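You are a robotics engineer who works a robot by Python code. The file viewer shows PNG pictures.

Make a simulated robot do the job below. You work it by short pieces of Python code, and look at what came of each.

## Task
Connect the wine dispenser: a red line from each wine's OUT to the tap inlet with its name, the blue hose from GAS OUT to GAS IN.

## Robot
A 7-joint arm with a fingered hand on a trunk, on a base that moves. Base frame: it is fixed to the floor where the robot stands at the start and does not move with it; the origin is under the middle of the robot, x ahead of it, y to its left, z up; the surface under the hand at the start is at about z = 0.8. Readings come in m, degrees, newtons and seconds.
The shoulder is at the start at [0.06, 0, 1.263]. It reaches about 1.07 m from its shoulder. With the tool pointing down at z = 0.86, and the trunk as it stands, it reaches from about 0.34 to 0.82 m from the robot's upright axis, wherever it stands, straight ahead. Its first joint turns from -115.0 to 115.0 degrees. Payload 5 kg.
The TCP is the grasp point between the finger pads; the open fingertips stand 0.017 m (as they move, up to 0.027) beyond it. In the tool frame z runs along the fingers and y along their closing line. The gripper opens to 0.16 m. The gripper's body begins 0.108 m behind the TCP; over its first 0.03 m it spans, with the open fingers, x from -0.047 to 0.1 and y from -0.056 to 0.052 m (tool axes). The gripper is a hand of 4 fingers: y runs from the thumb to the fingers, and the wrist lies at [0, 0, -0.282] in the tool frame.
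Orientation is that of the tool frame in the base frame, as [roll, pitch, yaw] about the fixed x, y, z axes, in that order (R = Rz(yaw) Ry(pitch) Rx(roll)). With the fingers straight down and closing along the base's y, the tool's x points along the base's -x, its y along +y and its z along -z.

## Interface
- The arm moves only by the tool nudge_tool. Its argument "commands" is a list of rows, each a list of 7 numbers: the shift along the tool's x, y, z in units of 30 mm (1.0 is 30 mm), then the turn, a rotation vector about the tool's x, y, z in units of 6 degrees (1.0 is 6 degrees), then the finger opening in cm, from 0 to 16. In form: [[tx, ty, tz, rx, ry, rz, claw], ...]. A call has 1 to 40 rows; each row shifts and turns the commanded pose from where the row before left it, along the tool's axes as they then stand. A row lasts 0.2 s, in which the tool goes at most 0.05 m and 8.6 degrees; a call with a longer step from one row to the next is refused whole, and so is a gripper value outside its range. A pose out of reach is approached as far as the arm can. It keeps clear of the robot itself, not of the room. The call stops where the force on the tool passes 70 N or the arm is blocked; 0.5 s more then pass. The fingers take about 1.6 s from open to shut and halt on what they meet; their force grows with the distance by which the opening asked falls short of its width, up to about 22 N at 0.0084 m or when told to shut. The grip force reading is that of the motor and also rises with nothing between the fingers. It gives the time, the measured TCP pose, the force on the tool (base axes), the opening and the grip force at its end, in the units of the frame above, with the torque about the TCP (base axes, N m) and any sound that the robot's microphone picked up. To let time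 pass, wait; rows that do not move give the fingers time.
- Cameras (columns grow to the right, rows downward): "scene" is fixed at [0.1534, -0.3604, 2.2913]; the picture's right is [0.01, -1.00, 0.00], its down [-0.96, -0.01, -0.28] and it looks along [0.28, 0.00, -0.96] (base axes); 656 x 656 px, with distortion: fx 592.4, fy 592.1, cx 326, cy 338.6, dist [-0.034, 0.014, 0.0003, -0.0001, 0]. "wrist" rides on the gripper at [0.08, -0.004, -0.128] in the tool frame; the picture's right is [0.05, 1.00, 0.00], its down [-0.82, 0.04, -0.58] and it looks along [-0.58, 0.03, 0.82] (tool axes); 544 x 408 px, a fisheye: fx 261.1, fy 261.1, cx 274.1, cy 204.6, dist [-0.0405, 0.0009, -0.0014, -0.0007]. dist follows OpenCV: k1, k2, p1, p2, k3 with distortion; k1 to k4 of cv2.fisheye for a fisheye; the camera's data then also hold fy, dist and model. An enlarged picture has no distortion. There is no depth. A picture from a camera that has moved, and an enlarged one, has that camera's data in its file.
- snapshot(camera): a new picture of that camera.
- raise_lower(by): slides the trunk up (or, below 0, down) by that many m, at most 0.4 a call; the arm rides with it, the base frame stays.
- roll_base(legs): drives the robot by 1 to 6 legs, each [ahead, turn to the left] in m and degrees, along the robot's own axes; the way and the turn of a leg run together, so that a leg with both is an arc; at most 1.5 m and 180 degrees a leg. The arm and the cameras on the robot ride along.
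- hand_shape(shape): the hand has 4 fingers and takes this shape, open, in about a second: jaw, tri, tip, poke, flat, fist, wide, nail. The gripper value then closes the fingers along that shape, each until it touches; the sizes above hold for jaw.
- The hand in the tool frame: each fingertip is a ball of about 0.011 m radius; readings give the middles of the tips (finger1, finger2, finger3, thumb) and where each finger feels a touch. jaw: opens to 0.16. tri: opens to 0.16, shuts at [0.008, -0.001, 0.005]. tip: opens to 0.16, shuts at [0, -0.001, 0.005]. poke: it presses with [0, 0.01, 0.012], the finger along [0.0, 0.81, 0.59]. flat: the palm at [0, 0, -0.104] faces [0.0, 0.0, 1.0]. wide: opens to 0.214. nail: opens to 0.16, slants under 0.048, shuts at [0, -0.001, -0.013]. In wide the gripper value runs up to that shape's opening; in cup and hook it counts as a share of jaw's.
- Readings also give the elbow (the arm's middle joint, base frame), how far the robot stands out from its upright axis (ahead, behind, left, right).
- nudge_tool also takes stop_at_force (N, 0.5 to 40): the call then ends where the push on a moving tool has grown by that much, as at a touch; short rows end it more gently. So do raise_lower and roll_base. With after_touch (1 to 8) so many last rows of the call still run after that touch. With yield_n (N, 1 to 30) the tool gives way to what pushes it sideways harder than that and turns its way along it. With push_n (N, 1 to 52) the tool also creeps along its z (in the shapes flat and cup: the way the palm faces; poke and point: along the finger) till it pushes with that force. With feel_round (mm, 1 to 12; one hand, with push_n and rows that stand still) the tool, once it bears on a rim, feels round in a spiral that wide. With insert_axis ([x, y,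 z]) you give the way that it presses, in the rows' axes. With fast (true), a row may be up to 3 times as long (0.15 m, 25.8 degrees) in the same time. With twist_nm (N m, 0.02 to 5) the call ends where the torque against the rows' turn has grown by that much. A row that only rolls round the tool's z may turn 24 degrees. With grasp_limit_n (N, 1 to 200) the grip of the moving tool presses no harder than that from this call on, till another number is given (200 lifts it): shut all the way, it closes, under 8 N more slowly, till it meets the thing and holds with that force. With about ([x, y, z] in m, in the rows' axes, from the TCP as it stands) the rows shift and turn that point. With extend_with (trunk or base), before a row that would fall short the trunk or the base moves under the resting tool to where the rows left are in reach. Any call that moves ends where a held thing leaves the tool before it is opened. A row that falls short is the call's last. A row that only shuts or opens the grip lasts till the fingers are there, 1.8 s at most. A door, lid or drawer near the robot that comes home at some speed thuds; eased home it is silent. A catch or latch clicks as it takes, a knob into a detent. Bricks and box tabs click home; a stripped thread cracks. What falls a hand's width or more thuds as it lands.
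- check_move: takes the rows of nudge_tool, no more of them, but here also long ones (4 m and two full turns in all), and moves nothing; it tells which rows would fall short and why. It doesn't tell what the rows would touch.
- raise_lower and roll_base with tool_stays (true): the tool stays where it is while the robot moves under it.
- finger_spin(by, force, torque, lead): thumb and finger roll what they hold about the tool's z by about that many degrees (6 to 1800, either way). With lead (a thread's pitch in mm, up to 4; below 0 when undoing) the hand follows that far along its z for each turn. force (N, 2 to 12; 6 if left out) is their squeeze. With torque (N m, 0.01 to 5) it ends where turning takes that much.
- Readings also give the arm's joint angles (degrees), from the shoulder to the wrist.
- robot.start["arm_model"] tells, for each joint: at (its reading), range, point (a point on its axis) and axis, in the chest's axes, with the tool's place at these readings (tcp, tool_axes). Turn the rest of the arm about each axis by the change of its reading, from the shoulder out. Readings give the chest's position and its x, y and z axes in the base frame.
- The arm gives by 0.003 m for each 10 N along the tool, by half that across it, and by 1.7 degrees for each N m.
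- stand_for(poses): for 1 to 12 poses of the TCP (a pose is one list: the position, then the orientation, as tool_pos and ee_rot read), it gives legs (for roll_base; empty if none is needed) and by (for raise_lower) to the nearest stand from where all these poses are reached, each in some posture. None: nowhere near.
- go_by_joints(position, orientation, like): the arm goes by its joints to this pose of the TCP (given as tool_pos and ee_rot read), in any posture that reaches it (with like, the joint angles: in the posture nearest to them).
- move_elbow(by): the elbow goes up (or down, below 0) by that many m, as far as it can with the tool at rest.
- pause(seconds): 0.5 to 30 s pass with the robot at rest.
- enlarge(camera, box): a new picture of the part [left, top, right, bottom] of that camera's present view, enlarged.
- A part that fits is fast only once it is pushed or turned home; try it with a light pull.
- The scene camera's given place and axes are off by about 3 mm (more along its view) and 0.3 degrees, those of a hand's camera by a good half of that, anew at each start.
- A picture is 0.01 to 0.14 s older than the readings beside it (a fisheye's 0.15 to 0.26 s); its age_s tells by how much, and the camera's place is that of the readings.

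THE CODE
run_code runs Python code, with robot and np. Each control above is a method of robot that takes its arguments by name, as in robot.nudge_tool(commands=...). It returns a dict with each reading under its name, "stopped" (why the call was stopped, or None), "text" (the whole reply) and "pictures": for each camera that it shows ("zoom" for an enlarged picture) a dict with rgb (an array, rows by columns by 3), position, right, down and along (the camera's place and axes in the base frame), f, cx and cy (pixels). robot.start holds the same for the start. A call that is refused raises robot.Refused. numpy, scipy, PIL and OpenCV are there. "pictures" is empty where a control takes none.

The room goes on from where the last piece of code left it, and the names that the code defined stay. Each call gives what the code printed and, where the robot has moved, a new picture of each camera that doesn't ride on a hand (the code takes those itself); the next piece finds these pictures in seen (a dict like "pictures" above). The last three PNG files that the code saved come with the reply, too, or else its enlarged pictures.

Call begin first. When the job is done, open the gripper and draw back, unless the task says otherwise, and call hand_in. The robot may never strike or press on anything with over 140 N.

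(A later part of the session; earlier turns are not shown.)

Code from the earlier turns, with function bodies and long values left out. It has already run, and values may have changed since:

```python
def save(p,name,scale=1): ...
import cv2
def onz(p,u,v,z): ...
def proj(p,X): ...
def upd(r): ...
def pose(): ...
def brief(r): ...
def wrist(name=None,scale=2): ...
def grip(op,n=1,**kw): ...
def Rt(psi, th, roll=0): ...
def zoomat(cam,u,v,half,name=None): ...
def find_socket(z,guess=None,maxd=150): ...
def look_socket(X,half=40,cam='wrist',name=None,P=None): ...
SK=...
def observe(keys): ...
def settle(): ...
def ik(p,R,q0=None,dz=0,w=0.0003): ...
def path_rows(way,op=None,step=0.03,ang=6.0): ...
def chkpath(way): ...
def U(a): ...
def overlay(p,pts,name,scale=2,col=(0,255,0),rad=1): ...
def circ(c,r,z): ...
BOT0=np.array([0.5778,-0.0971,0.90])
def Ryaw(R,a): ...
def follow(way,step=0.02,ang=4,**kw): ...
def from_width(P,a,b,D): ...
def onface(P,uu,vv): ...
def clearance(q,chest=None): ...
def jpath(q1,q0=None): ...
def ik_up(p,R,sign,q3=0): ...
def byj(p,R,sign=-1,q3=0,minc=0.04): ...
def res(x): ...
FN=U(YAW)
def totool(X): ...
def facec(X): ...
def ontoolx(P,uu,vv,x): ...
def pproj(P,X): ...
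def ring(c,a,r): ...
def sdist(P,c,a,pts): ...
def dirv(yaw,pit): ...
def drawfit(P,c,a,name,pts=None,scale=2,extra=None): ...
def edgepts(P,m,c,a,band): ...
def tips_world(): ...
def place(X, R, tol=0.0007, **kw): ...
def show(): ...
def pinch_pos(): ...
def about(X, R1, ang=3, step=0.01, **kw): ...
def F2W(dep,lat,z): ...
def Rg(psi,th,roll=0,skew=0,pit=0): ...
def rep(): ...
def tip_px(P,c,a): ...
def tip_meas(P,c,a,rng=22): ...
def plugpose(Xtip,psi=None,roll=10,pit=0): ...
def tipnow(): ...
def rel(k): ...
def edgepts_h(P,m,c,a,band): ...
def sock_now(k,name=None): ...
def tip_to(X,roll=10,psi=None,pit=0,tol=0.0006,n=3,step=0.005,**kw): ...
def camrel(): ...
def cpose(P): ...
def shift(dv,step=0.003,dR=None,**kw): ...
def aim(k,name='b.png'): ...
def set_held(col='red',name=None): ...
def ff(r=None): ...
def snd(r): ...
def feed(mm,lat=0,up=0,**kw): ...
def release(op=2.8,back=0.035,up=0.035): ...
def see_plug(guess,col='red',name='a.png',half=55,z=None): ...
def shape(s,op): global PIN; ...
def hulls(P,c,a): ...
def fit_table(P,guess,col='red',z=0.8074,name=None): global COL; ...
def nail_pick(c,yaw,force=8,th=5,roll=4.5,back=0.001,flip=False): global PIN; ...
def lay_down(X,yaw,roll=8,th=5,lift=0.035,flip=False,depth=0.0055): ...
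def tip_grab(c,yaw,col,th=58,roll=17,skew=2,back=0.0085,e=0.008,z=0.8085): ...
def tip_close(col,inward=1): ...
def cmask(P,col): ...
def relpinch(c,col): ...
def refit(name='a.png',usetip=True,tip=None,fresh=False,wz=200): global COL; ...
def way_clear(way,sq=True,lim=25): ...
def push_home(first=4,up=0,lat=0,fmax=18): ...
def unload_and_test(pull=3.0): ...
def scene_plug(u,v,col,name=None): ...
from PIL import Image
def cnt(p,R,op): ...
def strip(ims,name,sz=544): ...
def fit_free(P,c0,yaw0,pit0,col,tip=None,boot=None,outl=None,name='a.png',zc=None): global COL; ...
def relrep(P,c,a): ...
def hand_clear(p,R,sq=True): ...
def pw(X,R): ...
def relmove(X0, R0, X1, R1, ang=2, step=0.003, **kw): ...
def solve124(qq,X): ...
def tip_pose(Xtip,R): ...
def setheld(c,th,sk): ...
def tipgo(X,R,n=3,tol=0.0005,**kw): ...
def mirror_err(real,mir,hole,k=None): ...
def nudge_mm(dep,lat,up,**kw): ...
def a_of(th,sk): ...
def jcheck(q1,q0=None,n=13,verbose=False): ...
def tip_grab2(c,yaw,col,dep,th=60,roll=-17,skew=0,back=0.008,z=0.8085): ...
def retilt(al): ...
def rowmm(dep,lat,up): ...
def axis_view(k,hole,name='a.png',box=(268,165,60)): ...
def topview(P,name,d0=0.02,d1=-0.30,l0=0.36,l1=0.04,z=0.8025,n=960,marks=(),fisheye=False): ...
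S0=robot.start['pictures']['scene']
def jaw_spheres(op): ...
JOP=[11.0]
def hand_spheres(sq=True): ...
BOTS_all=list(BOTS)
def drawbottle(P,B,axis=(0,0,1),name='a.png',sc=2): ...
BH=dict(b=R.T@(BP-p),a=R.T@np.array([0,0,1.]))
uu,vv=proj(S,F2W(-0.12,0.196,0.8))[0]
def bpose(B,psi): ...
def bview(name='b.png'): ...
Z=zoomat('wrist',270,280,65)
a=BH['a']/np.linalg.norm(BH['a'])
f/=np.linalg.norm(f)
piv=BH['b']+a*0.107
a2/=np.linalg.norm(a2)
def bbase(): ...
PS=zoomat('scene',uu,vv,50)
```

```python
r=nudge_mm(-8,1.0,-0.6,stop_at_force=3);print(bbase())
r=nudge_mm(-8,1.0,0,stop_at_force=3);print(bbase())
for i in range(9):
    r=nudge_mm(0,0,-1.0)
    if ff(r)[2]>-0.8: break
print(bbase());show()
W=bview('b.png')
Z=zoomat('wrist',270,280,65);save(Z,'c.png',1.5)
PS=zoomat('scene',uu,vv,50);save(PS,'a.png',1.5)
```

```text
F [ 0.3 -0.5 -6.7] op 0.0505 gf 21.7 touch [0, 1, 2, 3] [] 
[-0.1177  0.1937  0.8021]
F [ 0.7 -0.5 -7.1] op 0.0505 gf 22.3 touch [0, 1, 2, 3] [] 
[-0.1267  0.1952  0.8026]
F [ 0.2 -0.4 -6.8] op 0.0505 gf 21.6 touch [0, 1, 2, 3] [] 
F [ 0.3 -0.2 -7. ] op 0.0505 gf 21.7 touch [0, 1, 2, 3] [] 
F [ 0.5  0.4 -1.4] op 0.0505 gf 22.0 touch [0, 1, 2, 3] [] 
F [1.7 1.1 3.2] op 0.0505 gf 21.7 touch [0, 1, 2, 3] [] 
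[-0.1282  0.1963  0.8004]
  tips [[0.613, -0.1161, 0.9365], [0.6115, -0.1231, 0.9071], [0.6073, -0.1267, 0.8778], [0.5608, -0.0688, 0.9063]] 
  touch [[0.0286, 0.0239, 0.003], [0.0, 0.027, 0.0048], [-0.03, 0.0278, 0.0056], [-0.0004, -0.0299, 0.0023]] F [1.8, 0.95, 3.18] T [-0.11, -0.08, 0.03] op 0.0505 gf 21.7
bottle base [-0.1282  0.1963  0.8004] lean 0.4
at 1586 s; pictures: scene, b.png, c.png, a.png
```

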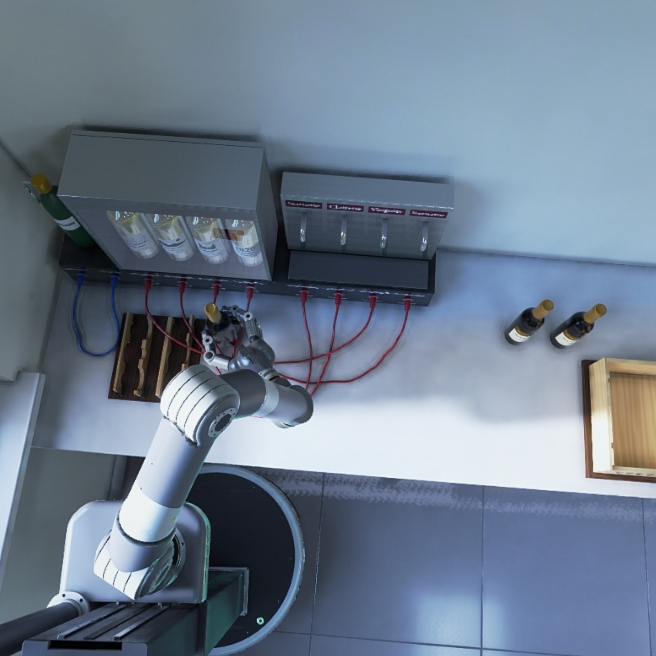

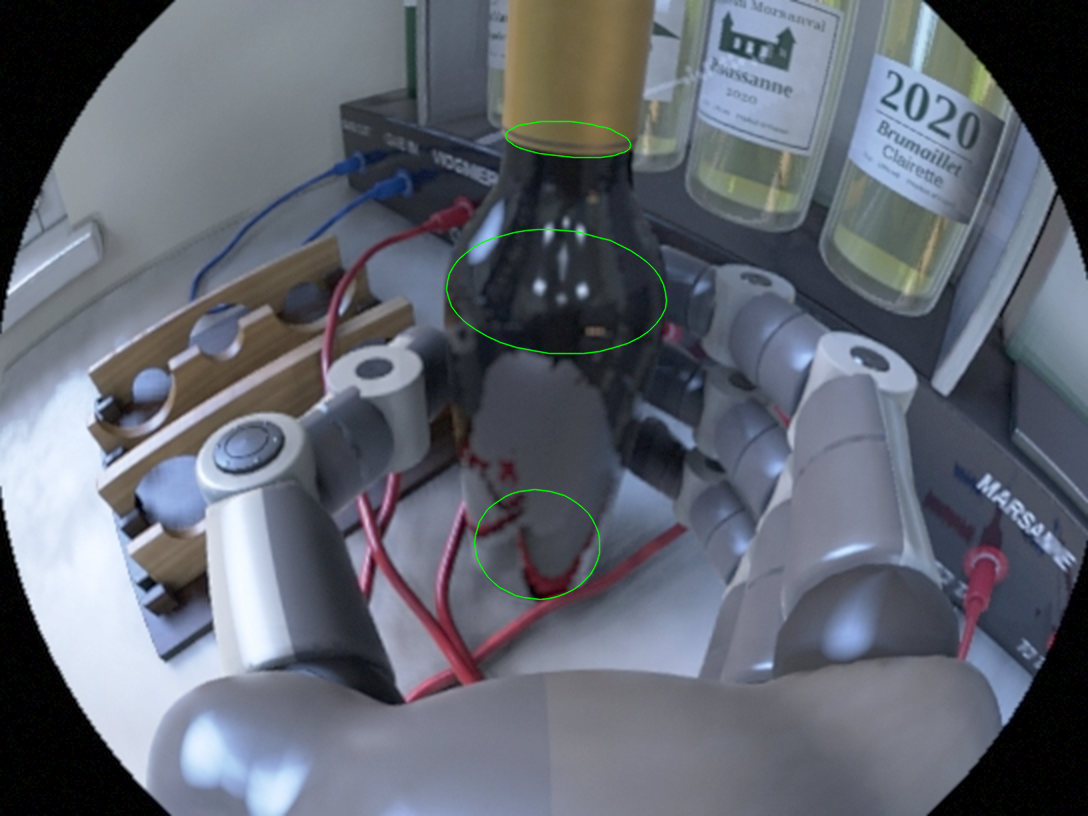

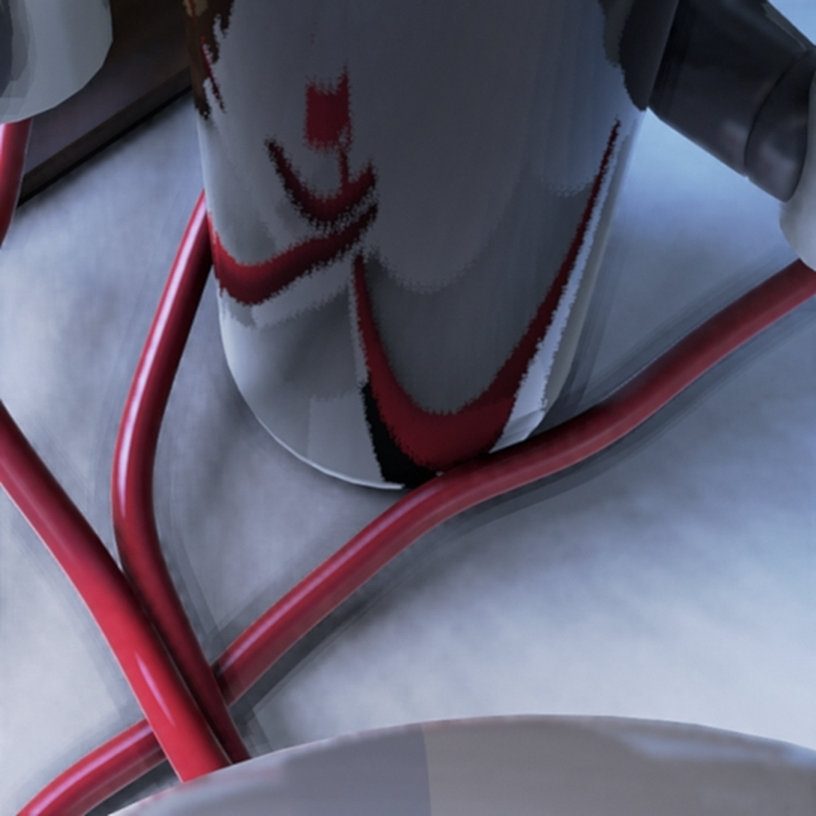

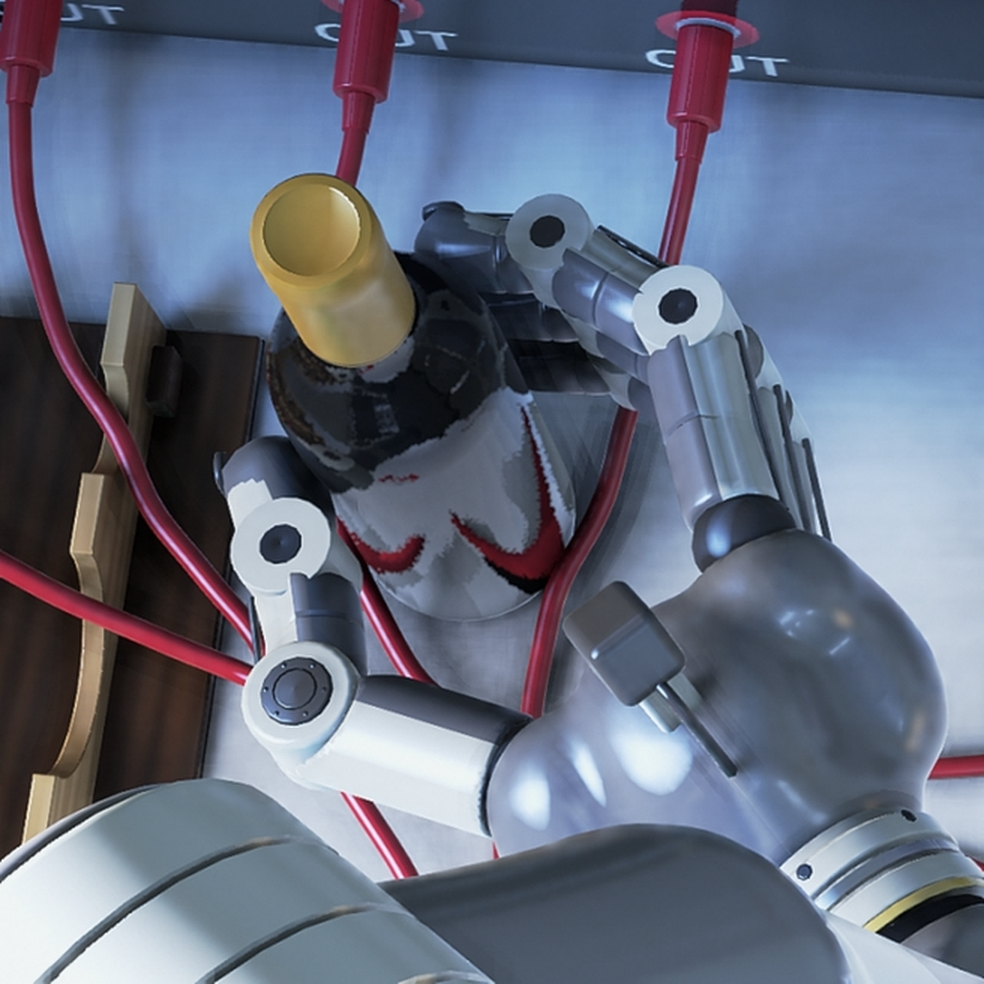

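```python
nudge_mm(0.3,0.2,0.5)
for op in (4.5,4.9,5.3,5.8,6.6,7.6,9.0): grip(op,n=2)
settle();show();bview('a.png')
JOP[0]=9.0
p,R=pose();way=[(p-U(41)*0.09+[0,0,0.02],R)]
print(way_clear(way,lim=60),chkpath(way))
```

```text
F [1.  0.6 3. ] op 0.0505 gf 21.8 touch [0, 1, 2, 3] [] 
t=1588.7 pos=[0.5842, -0.1007, 0.9082] rot=[178.2, -77.8, 42.9] F=[0.2, 0.1, -3.9] op=0.0503 gf=15.6 stop=None [[0.0302, 0.031, 0.0055], [0.0002, 0.0351, 0.006], [-0.0296, 0.0349, 0.0067], [0.0001, -0.04, 0.0038]]
t=1589.3 pos=[0.5843, -0.1006, 0.9083] rot=[178.1, -77.7, 43.2] F=[0.4, 0.8, -4.2] op=0.0516 gf=7.1 stop=None [[0.0296, 0.0317, 0.0063], [0.0002, 0.0351, 0.006], [-0.0298, 0.0353, 0.0061], [0.0001, -0.04, 0.0038]]
t=1590.2 pos=[0.5844, -0.1005, 0.9076] rot=[178.5, -77.9, 42.6] F=[0.0, -0.2, -1.0] op=0.0538 gf=0.0 stop=None [[0.0302, 0.0333, 0.0062], [0.0, 0.0369, 0.0072], [-0.0301, 0.0373, 0.0054], [-0.0008, -0.0416, 0.0042]]
t=1591.2 pos=[0.5842, -0.1004, 0.9076] rot=[178.6, -77.9, 42.5] F=[0.2, -0.1, 0.3] op=0.0576 gf=0.0 stop=None [[0.0296, 0.0391, 0.0065], [-0.0001, 0.0396, 0.0078], [-0.0294, 0.0386, 0.0057], [-0.0008, -0.0416, 0.0042]]
t=1592.0 pos=[0.5843, -0.1005, 0.9076] rot=[178.6, -77.9, 42.5] F=[-0.5, 0.1, -0.1] op=0.065 gf=0.1 stop=None [[0.03, 0.0439, 0.0057], [-0.0005, 0.0431, 0.0071], [-0.0293, 0.0432, 0.0057], [-0.0003, -0.0448, 0.0038]]
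t=1592.8 pos=[0.5843, -0.1005, 0.9076] rot=[178.6, -77.9, 42.5] F=[-0.2, 0.4, -0.6] op=0.075 gf=0.0 stop=None [[0.03, 0.0486, 0.0055], [0.0005, 0.0479, 0.006], [-0.0297, 0.0478, 0.0057], [0.0001, -0.0509, 0.003]]
t=1593.8 pos=[0.5843, -0.1005, 0.9076] rot=[178.6, -77.9, 42.5] F=[-0.3, -0.1, 0.2] op=0.0886 gf=0.0 stop=None [[0.0297, 0.0552, 0.0064], [-0.0001, 0.0552, 0.0073], [-0.0301, 0.0551, 0.0066], [-0.0007, -0.0567, 0.0041]]
  tips [[0.6299, -0.1338, 0.9356], [0.626, -0.1374, 0.9063], [0.6208, -0.142, 0.8771], [0.5499, -0.0553, 0.9058]] 
  touch None F [0.2, 0.31, -0.48] T [0.02, -0.01, -0.01] op 0.0886 gf 0.2
bottle base [-0.1263  0.1958  0.7994] lean 0.3
{} 2 rows: every row is in reach
at 1594 s; pictures: scene, a.png
```

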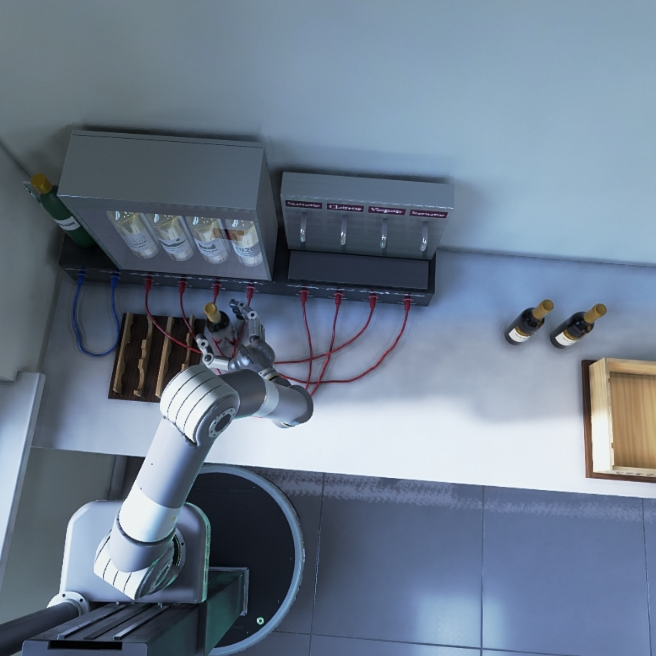

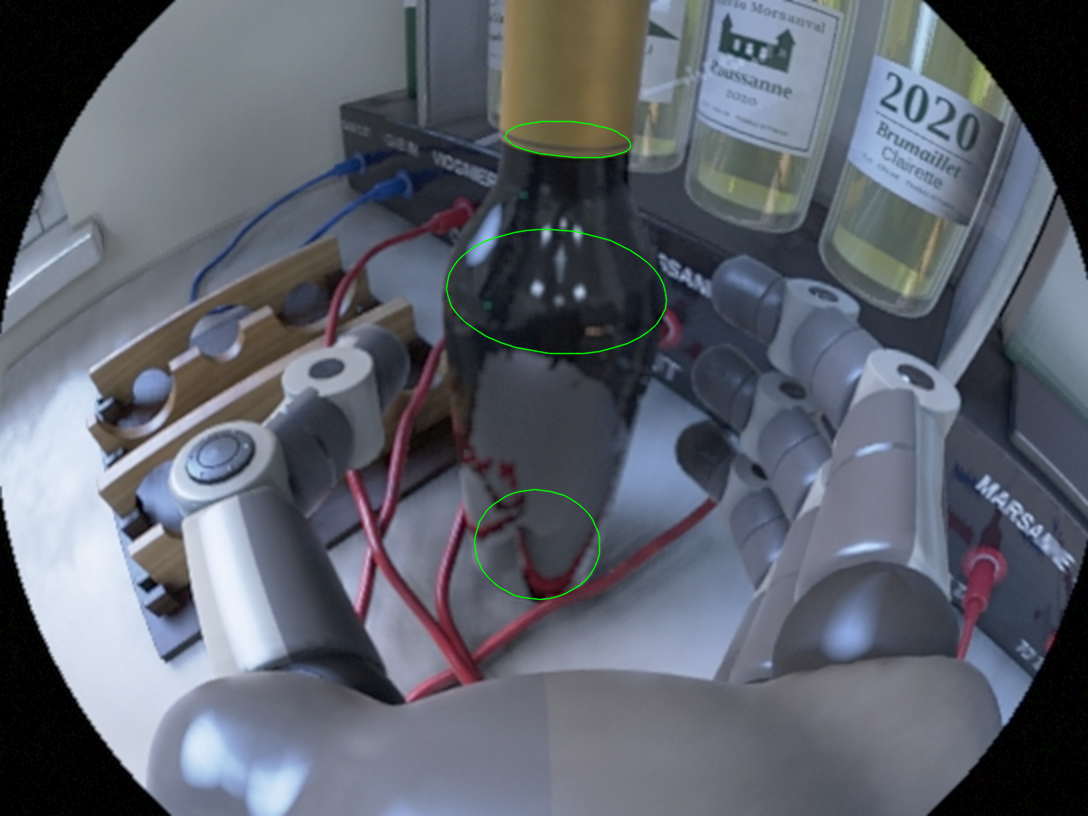

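```python
r=follow(way,step=0.008,ang=2,stop_at_force=4)
BOTS=[np.array([0.585,-0.098,1.038])]+BOTS_all[1:]
wrist('a.png')
way=[(np.array([0.50,-0.24,1.0]),Rt(25,65)),(np.array([0.50,-0.36,1.06]),Rt(0,50))]
print(way_clear(way,lim=80),chkpath(way))
r=follow(way,step=0.02,ang=3);settle();wrist('b.png')
```

```text
t=1598.4 pos=[0.5155, -0.1586, 0.9272] rot=[-179.8, -77.4, 41.0] F=[0.4, -0.7, 0.4] op=0.0886 gf=0.1 stop=None [38.2, 42.4, -17.1, 124.4, -57.4, -108.7, 139.0]
{'bottle': (57, 0)} 5 rows: every row is in reach
t=1602.4 pos=[0.4994, -0.3631, 1.0597] rot=[-179.4, -50.3, -0.9] F=[0.4, 0.1, -0.8] op=0.0887 gf=0.0 stop=None [20.9, 12.1, -41.0, 121.4, -86.7, -59.3, 172.6]
at 1603 s; pictures: scene, a.png, b.png
```

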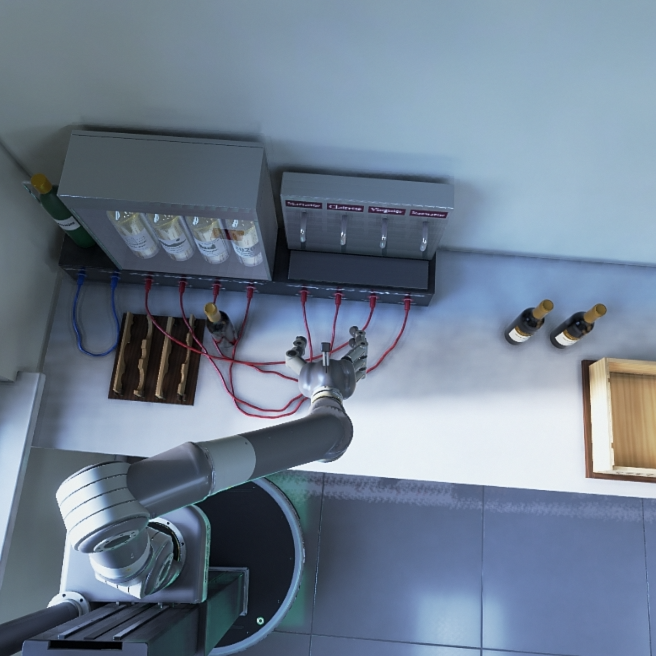

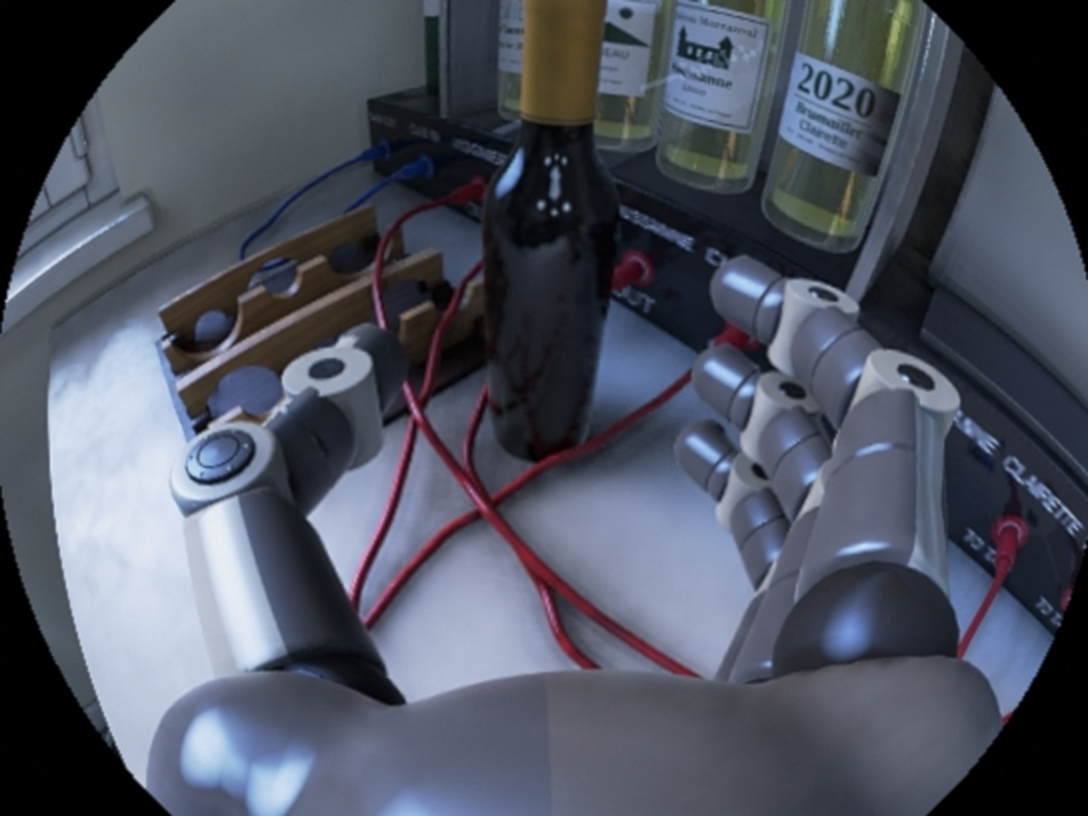

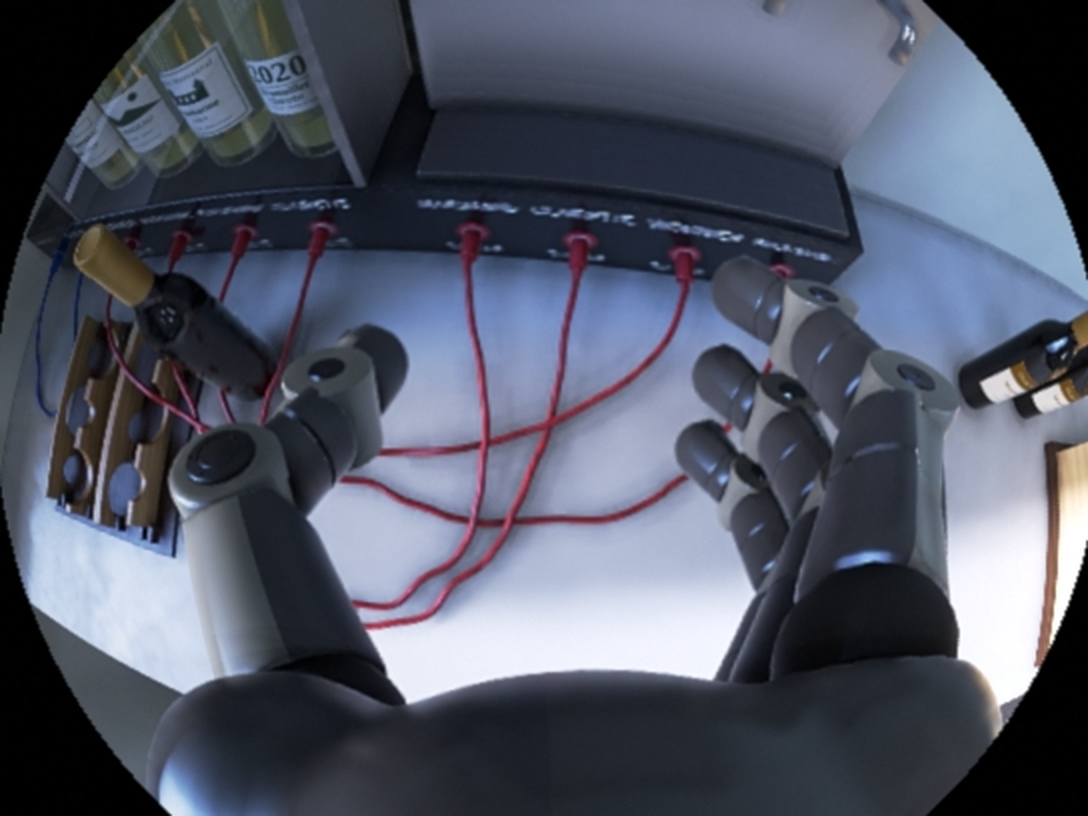

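```python
r=upd(robot.raise_lower(by=0.17));print(brief(r),r['chest position'])
way=[(np.array([0.36,-0.55,1.22]),Rt(-35,50))]
print(way_clear(way,lim=80),chkpath(way))
r=follow(way,step=0.025,ang=4);settle()
S=robot.snapshot(camera='scene')['pictures']['scene']
PS=zoomat('scene',245,345,185);save(PS,'a.png',2)
PS=zoomat('scene',275,360,95);save(PS,'b.png',2)
PS=zoomat('scene',150,320,95);save(PS,'c.png',2)
```

```text
t=1605.5 pos=[0.4992, -0.3621, 1.2292] rot=[-179.4, -50.3, -0.8] F=[-0.5, -0.2, 0.2] op=0.0887 gf=0.1 stop=None [0.0004, 0.0, 1.2611]
{} 4 rows: every row is in reach
t=1608.0 pos=[0.3606, -0.5492, 1.2197] rot=[179.7, -49.9, -34.9] F=[0.2, 0.6, 0.1] op=0.0892 gf=0.0 stop=None [59.2, 13.1, -16.0, 118.8, -87.8, -37.3, 173.0]
at 1609 s; pictures: scene, a.png, b.png, c.png
```

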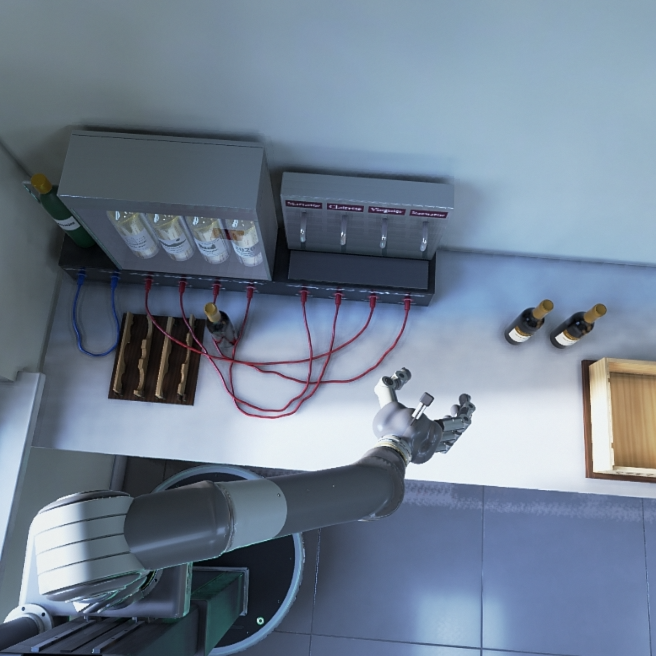

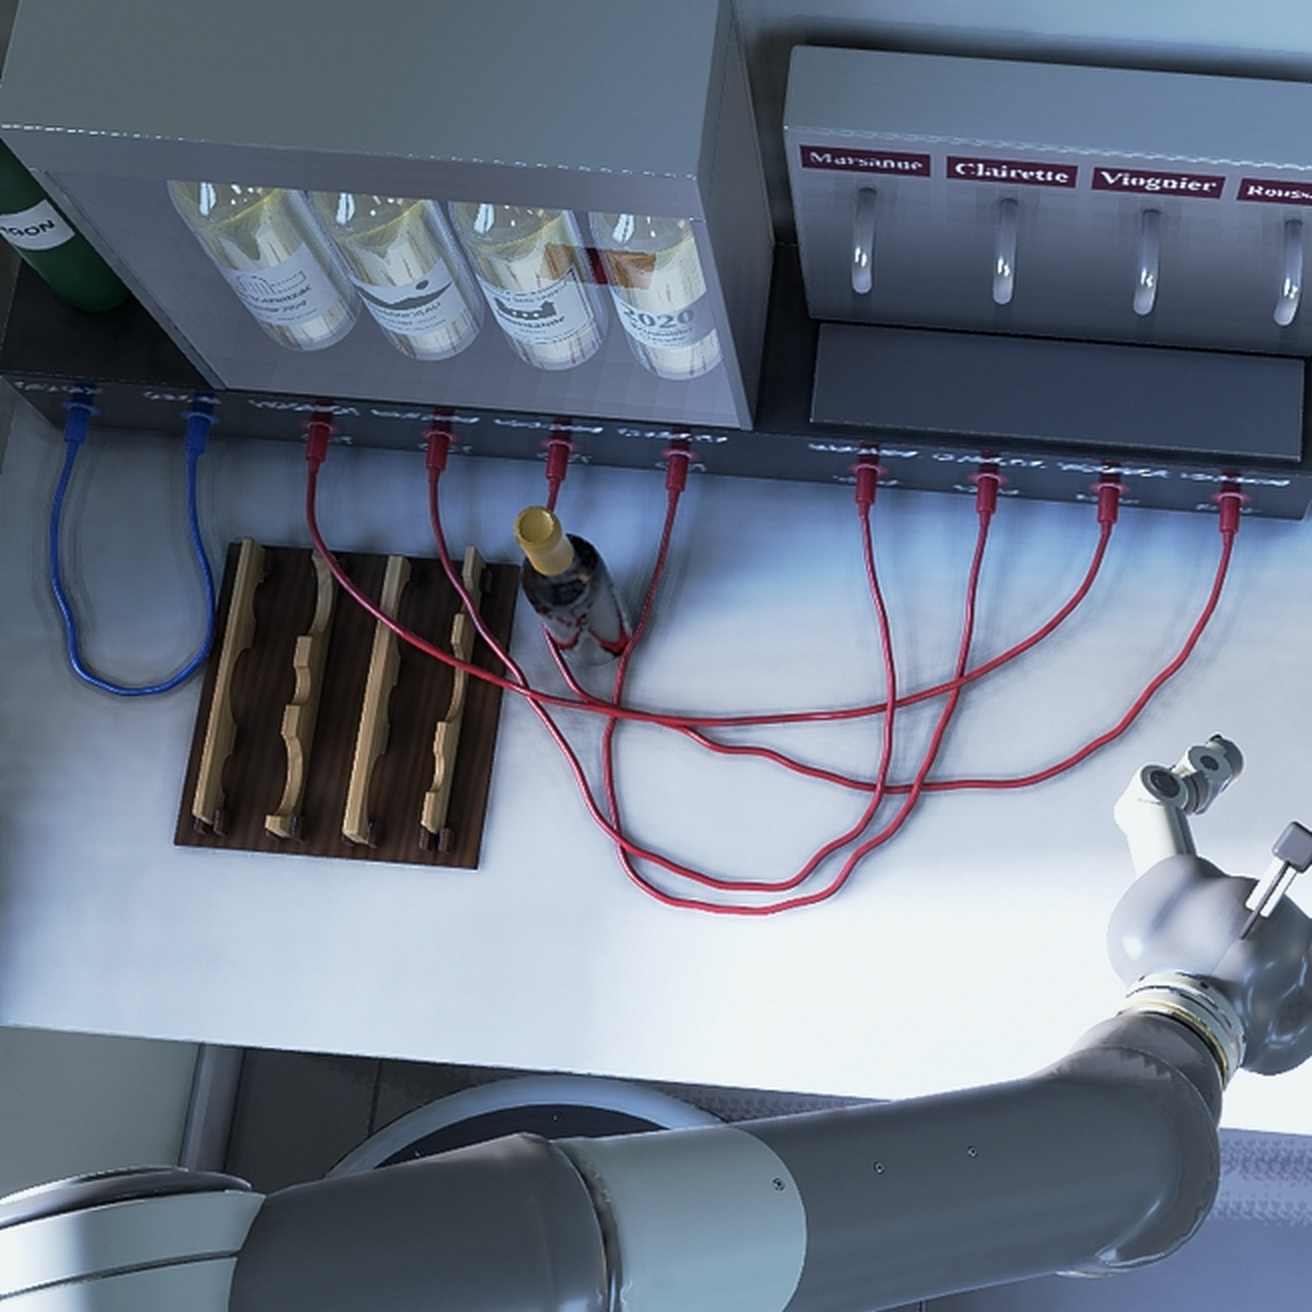

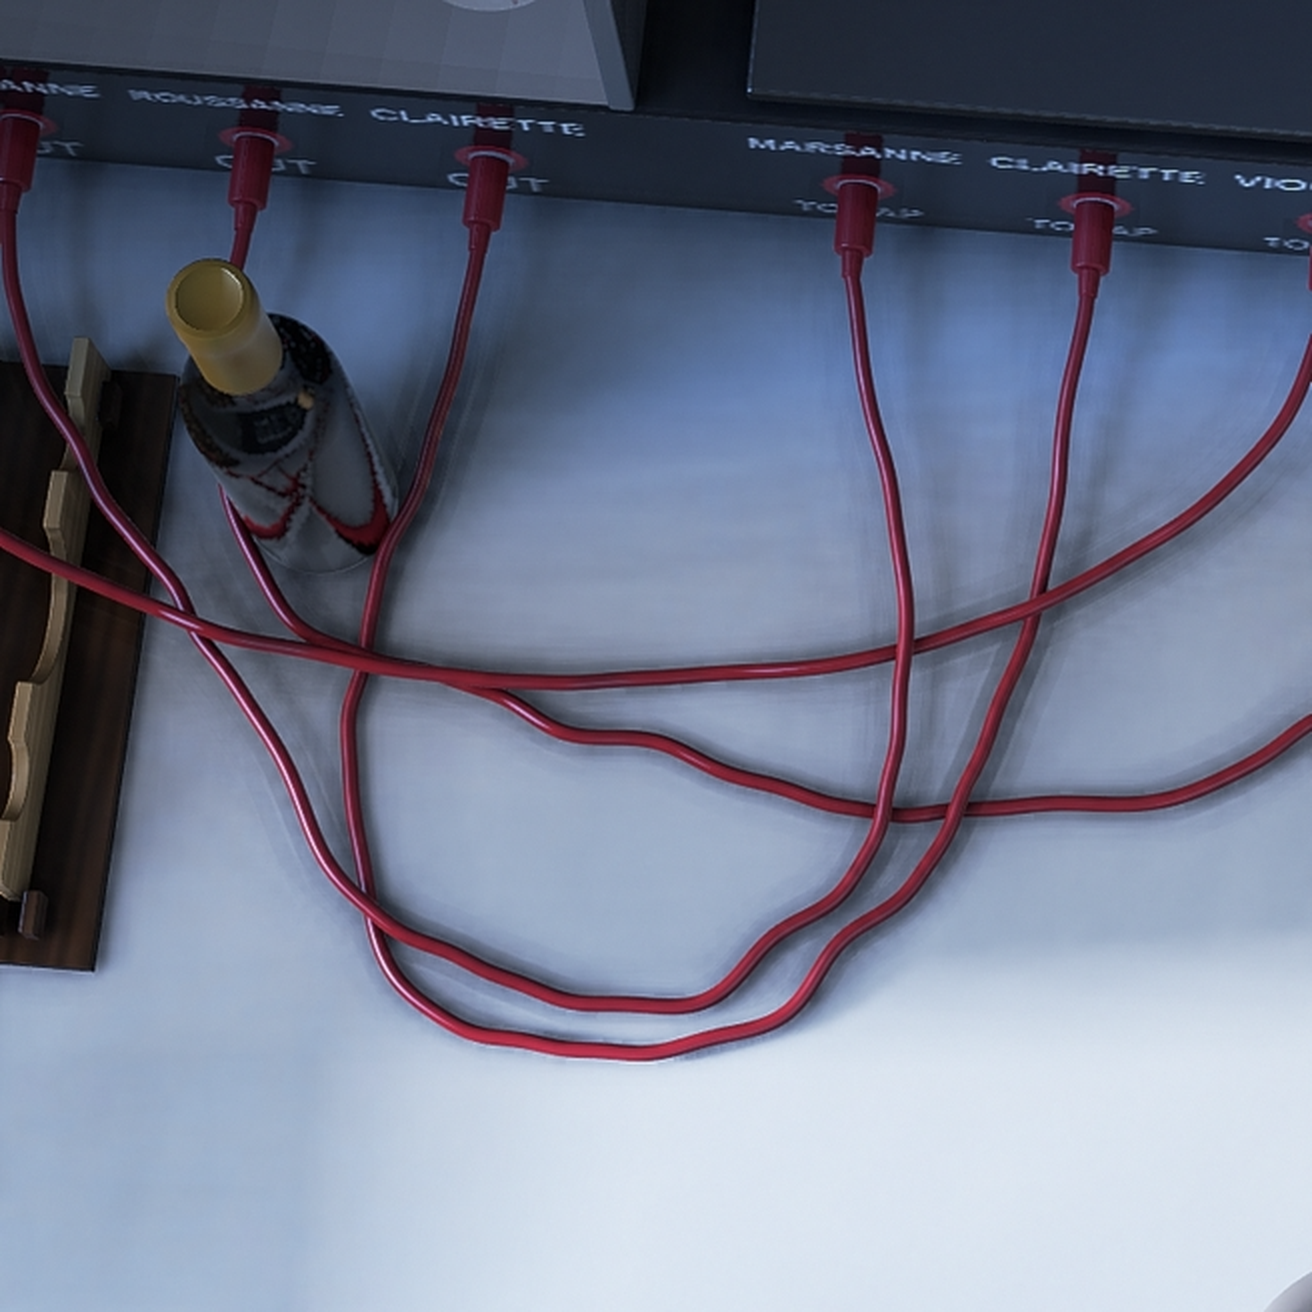

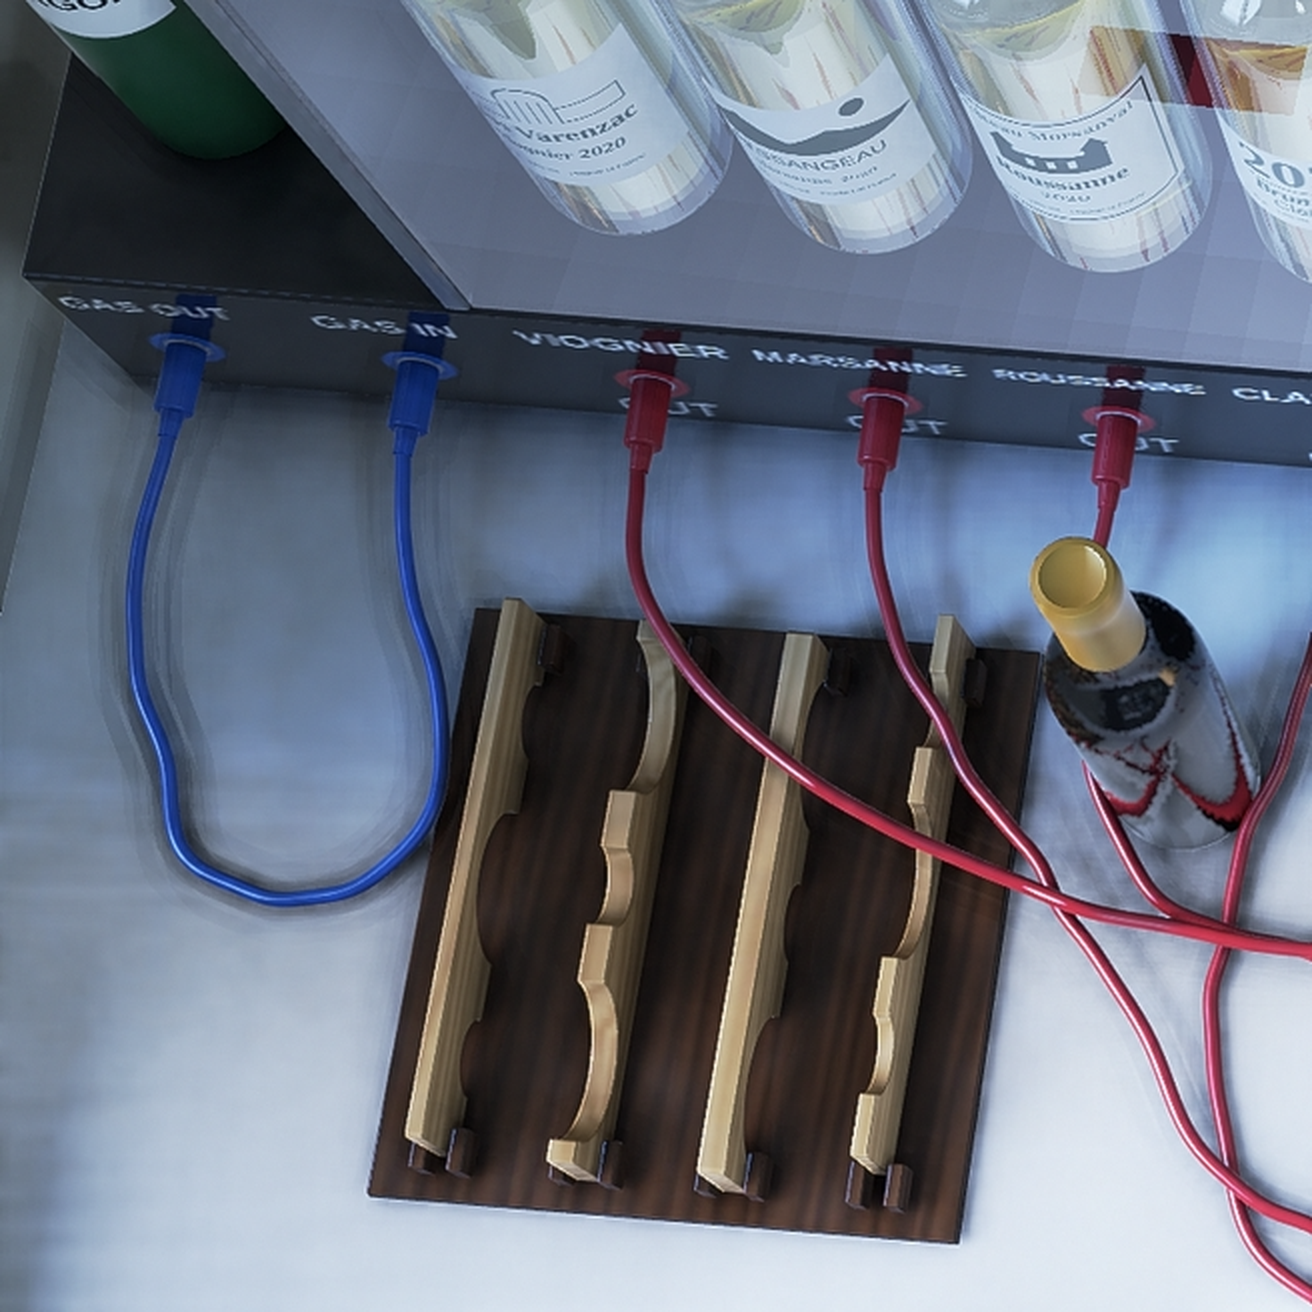

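```python
S=robot.snapshot(camera='scene')['pictures']['scene']
def crop(P,box,s): 
    im=Image.fromarray(P['rgb']).crop(box);return im.resize((im.width*s,im.height*s),Image.LANCZOS)
box=(100,295,250,415)
A=crop(S0,box,6);Bm=crop(S,box,6);im=Image.new('RGB',(A.width,A.height*2));im.paste(A,(0,0));im.paste(Bm,(0,A.height));im.save('a.png')
d=np.abs(S['rgb'].astype(float)/S['rgb'][:120].mean()-S0['rgb'].astype(float)/S0['rgb'][:120].mean()).sum(2);Image.fromarray(np.clip(d*200,0,255).astype(np.uint8)).resize((1100,1100)).save('b.png')
tiles=[]
for k in ['go','gi','vo','mo','ro','co','mt','ct','vt','rt']:
    u,v=proj(S,SK[k]-FN*0.01)[0];Z=zoomat('scene',u,v,20);tiles.append(Image.fromarray(Z['rgb']).resize((260,260),Image.LANCZOS))
im=Image.new('RGB',(1300,520))
for i,t in enumerate(tiles): im.paste(t,((i%5)*260,(i//5)*260))
im.save('c.png')
```

```text
at 1609 s; pictures: a.png, b.png, c.png
```

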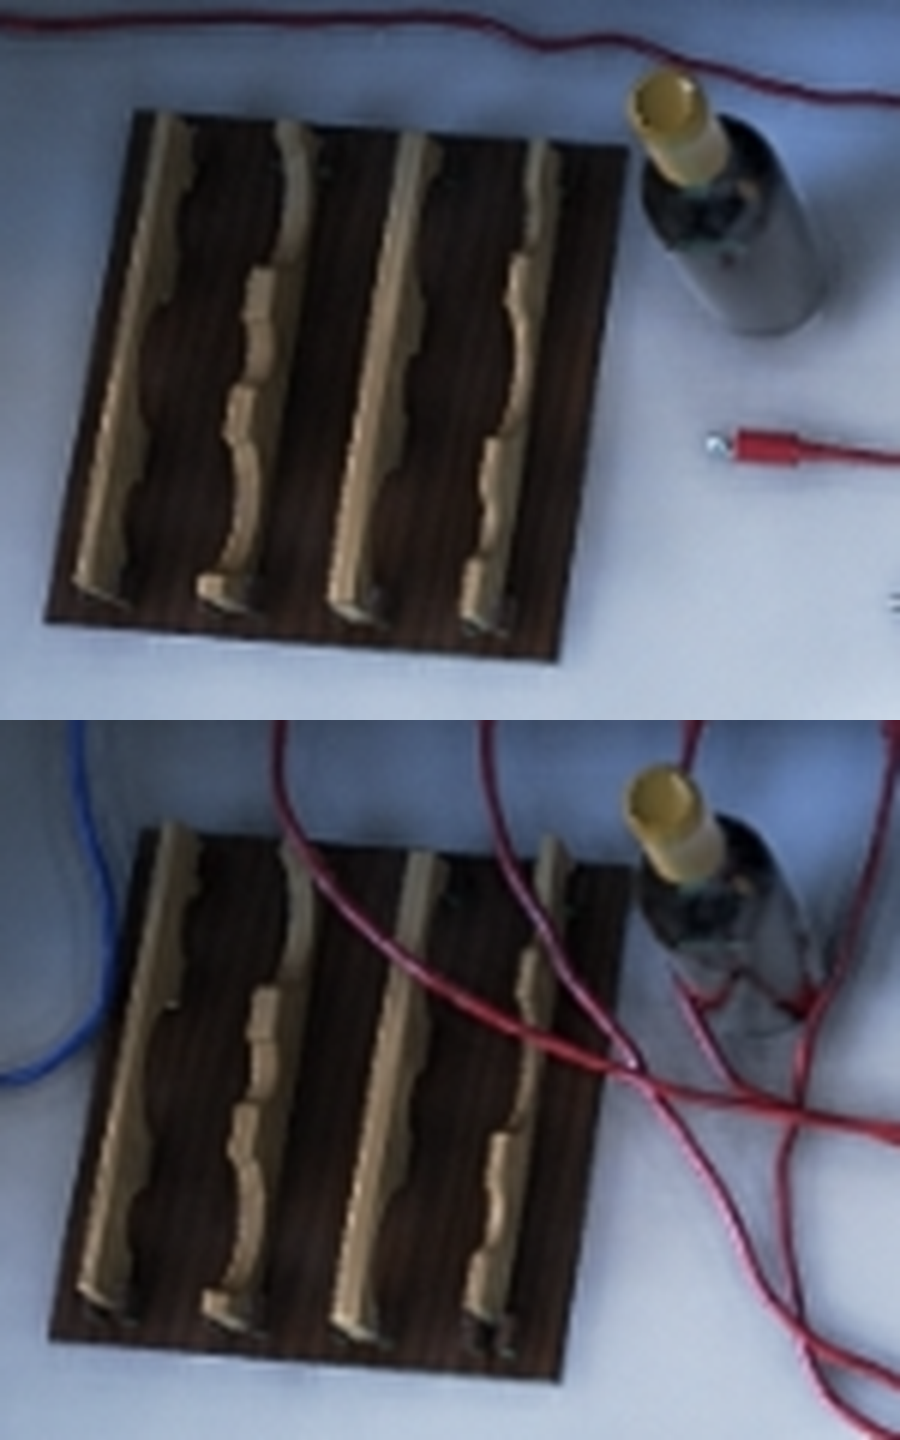

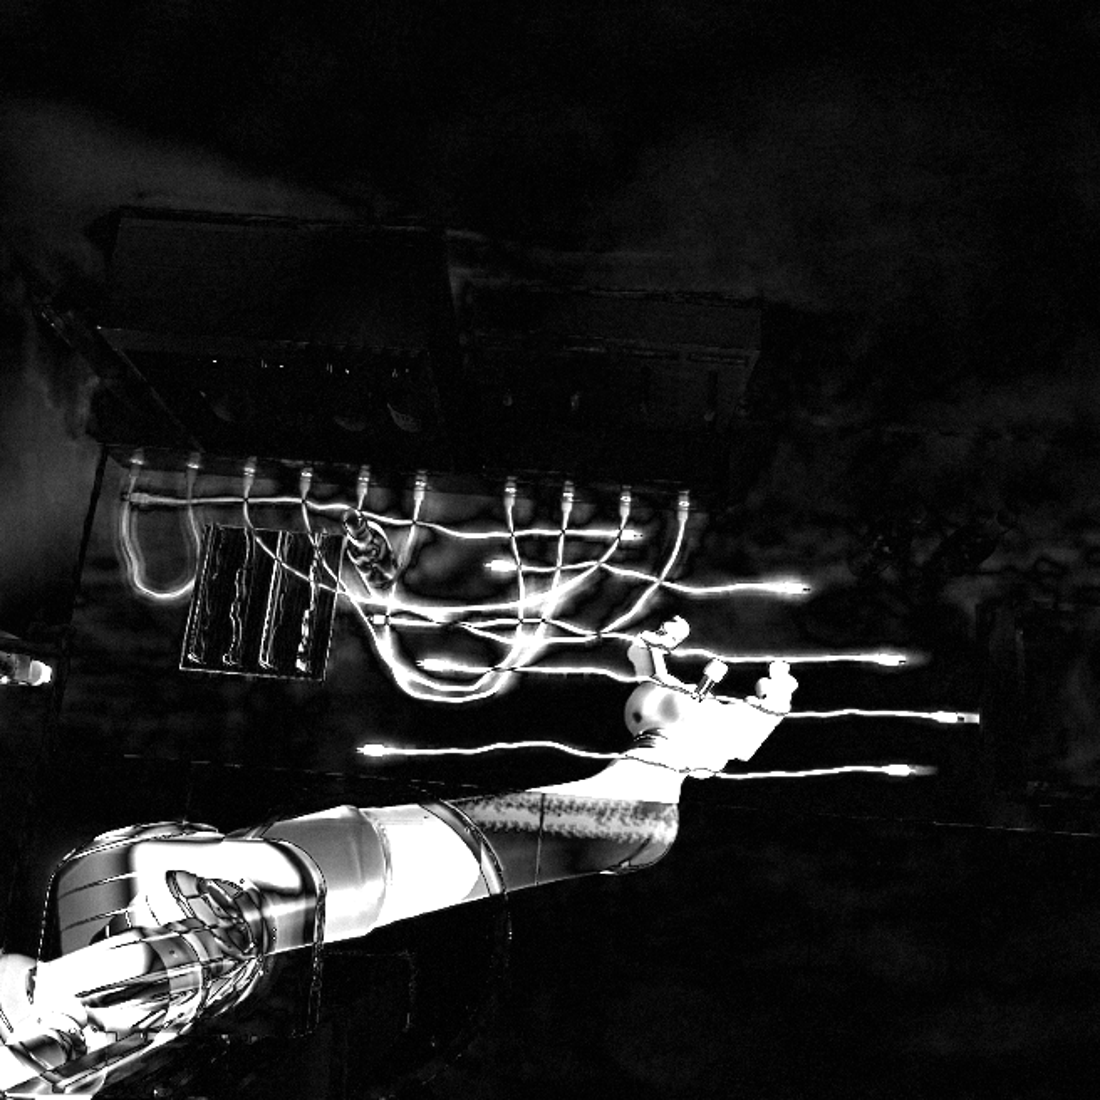

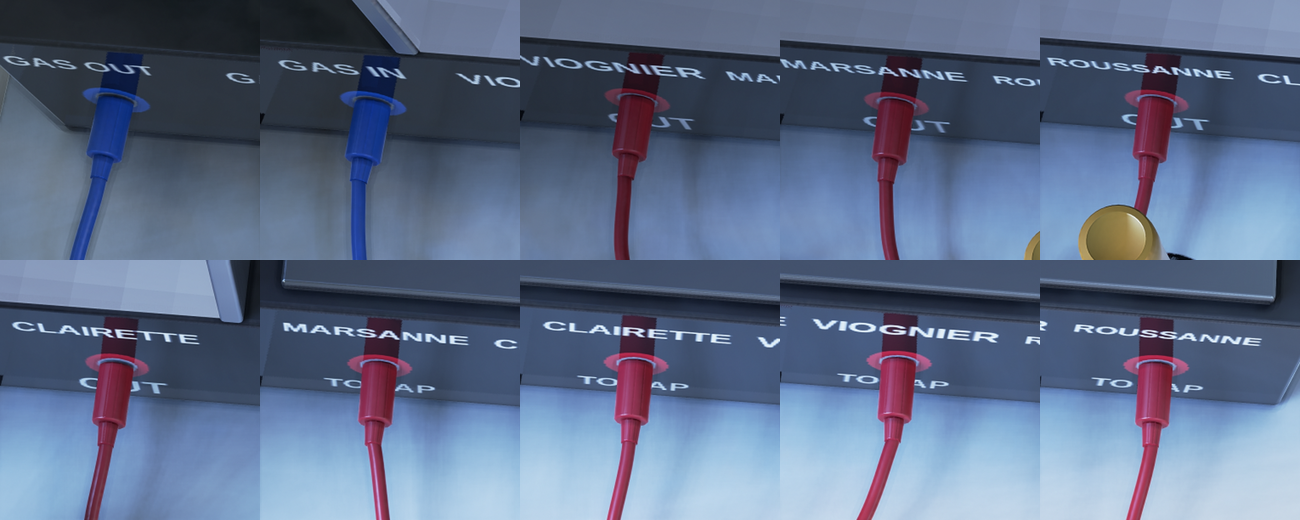

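```python
def unwrap(P,B,gam=0.6):
    az=np.radians(np.arange(-40,320,0.5));h=np.linspace(0.16,0,240);Hh,Az=np.meshgrid(h,az,indexing='ij')
    N=np.stack([np.cos(Az),np.sin(Az),0*Az],-1);X=np.array([B[0],B[1],0.8])+0.028*N+Hh[...,None]*np.array([0,0,1.])
    uv=proj(P,X.reshape(-1,3)).astype(np.float32).reshape(240,-1,2)
    im=cv2.remap(P['rgb'],uv[...,0],uv[...,1],cv2.INTER_CUBIC);vis=((np.array(P['position'])-X)*N).sum(-1)>0
    im=(np.clip((im/255.)**gam,0,1)*255*vis[...,None]).astype(np.uint8).copy()
    for a in range(-30,320,30): cv2.putText(im,str(a),((a+40)*2-8,236),0,0.4,(255,255,0),1);cv2.line(im,((a+40)*2,215),((a+40)*2,225),(255,255,0),1)
    return im
BN=F2W(-0.1265,0.1955,0.8)
top0=onz(S0,100+668/6,295+98/6,1.038);top1=onz(S,100+662/6,295+(796-720)/6,1.038);print('bottle offset mm',((top1-top0)*1000).round(1))
im=np.concatenate([unwrap(robot.start['pictures']['wrist'],BOT0),unwrap(W,BN)],0)
Image.fromarray(im).resize((1440,960),Image.LANCZOS).save('a.png')
```

```text
bottle offset mm [8.6 2.8 0. ]
at 1609 s; pictures: a.png
```

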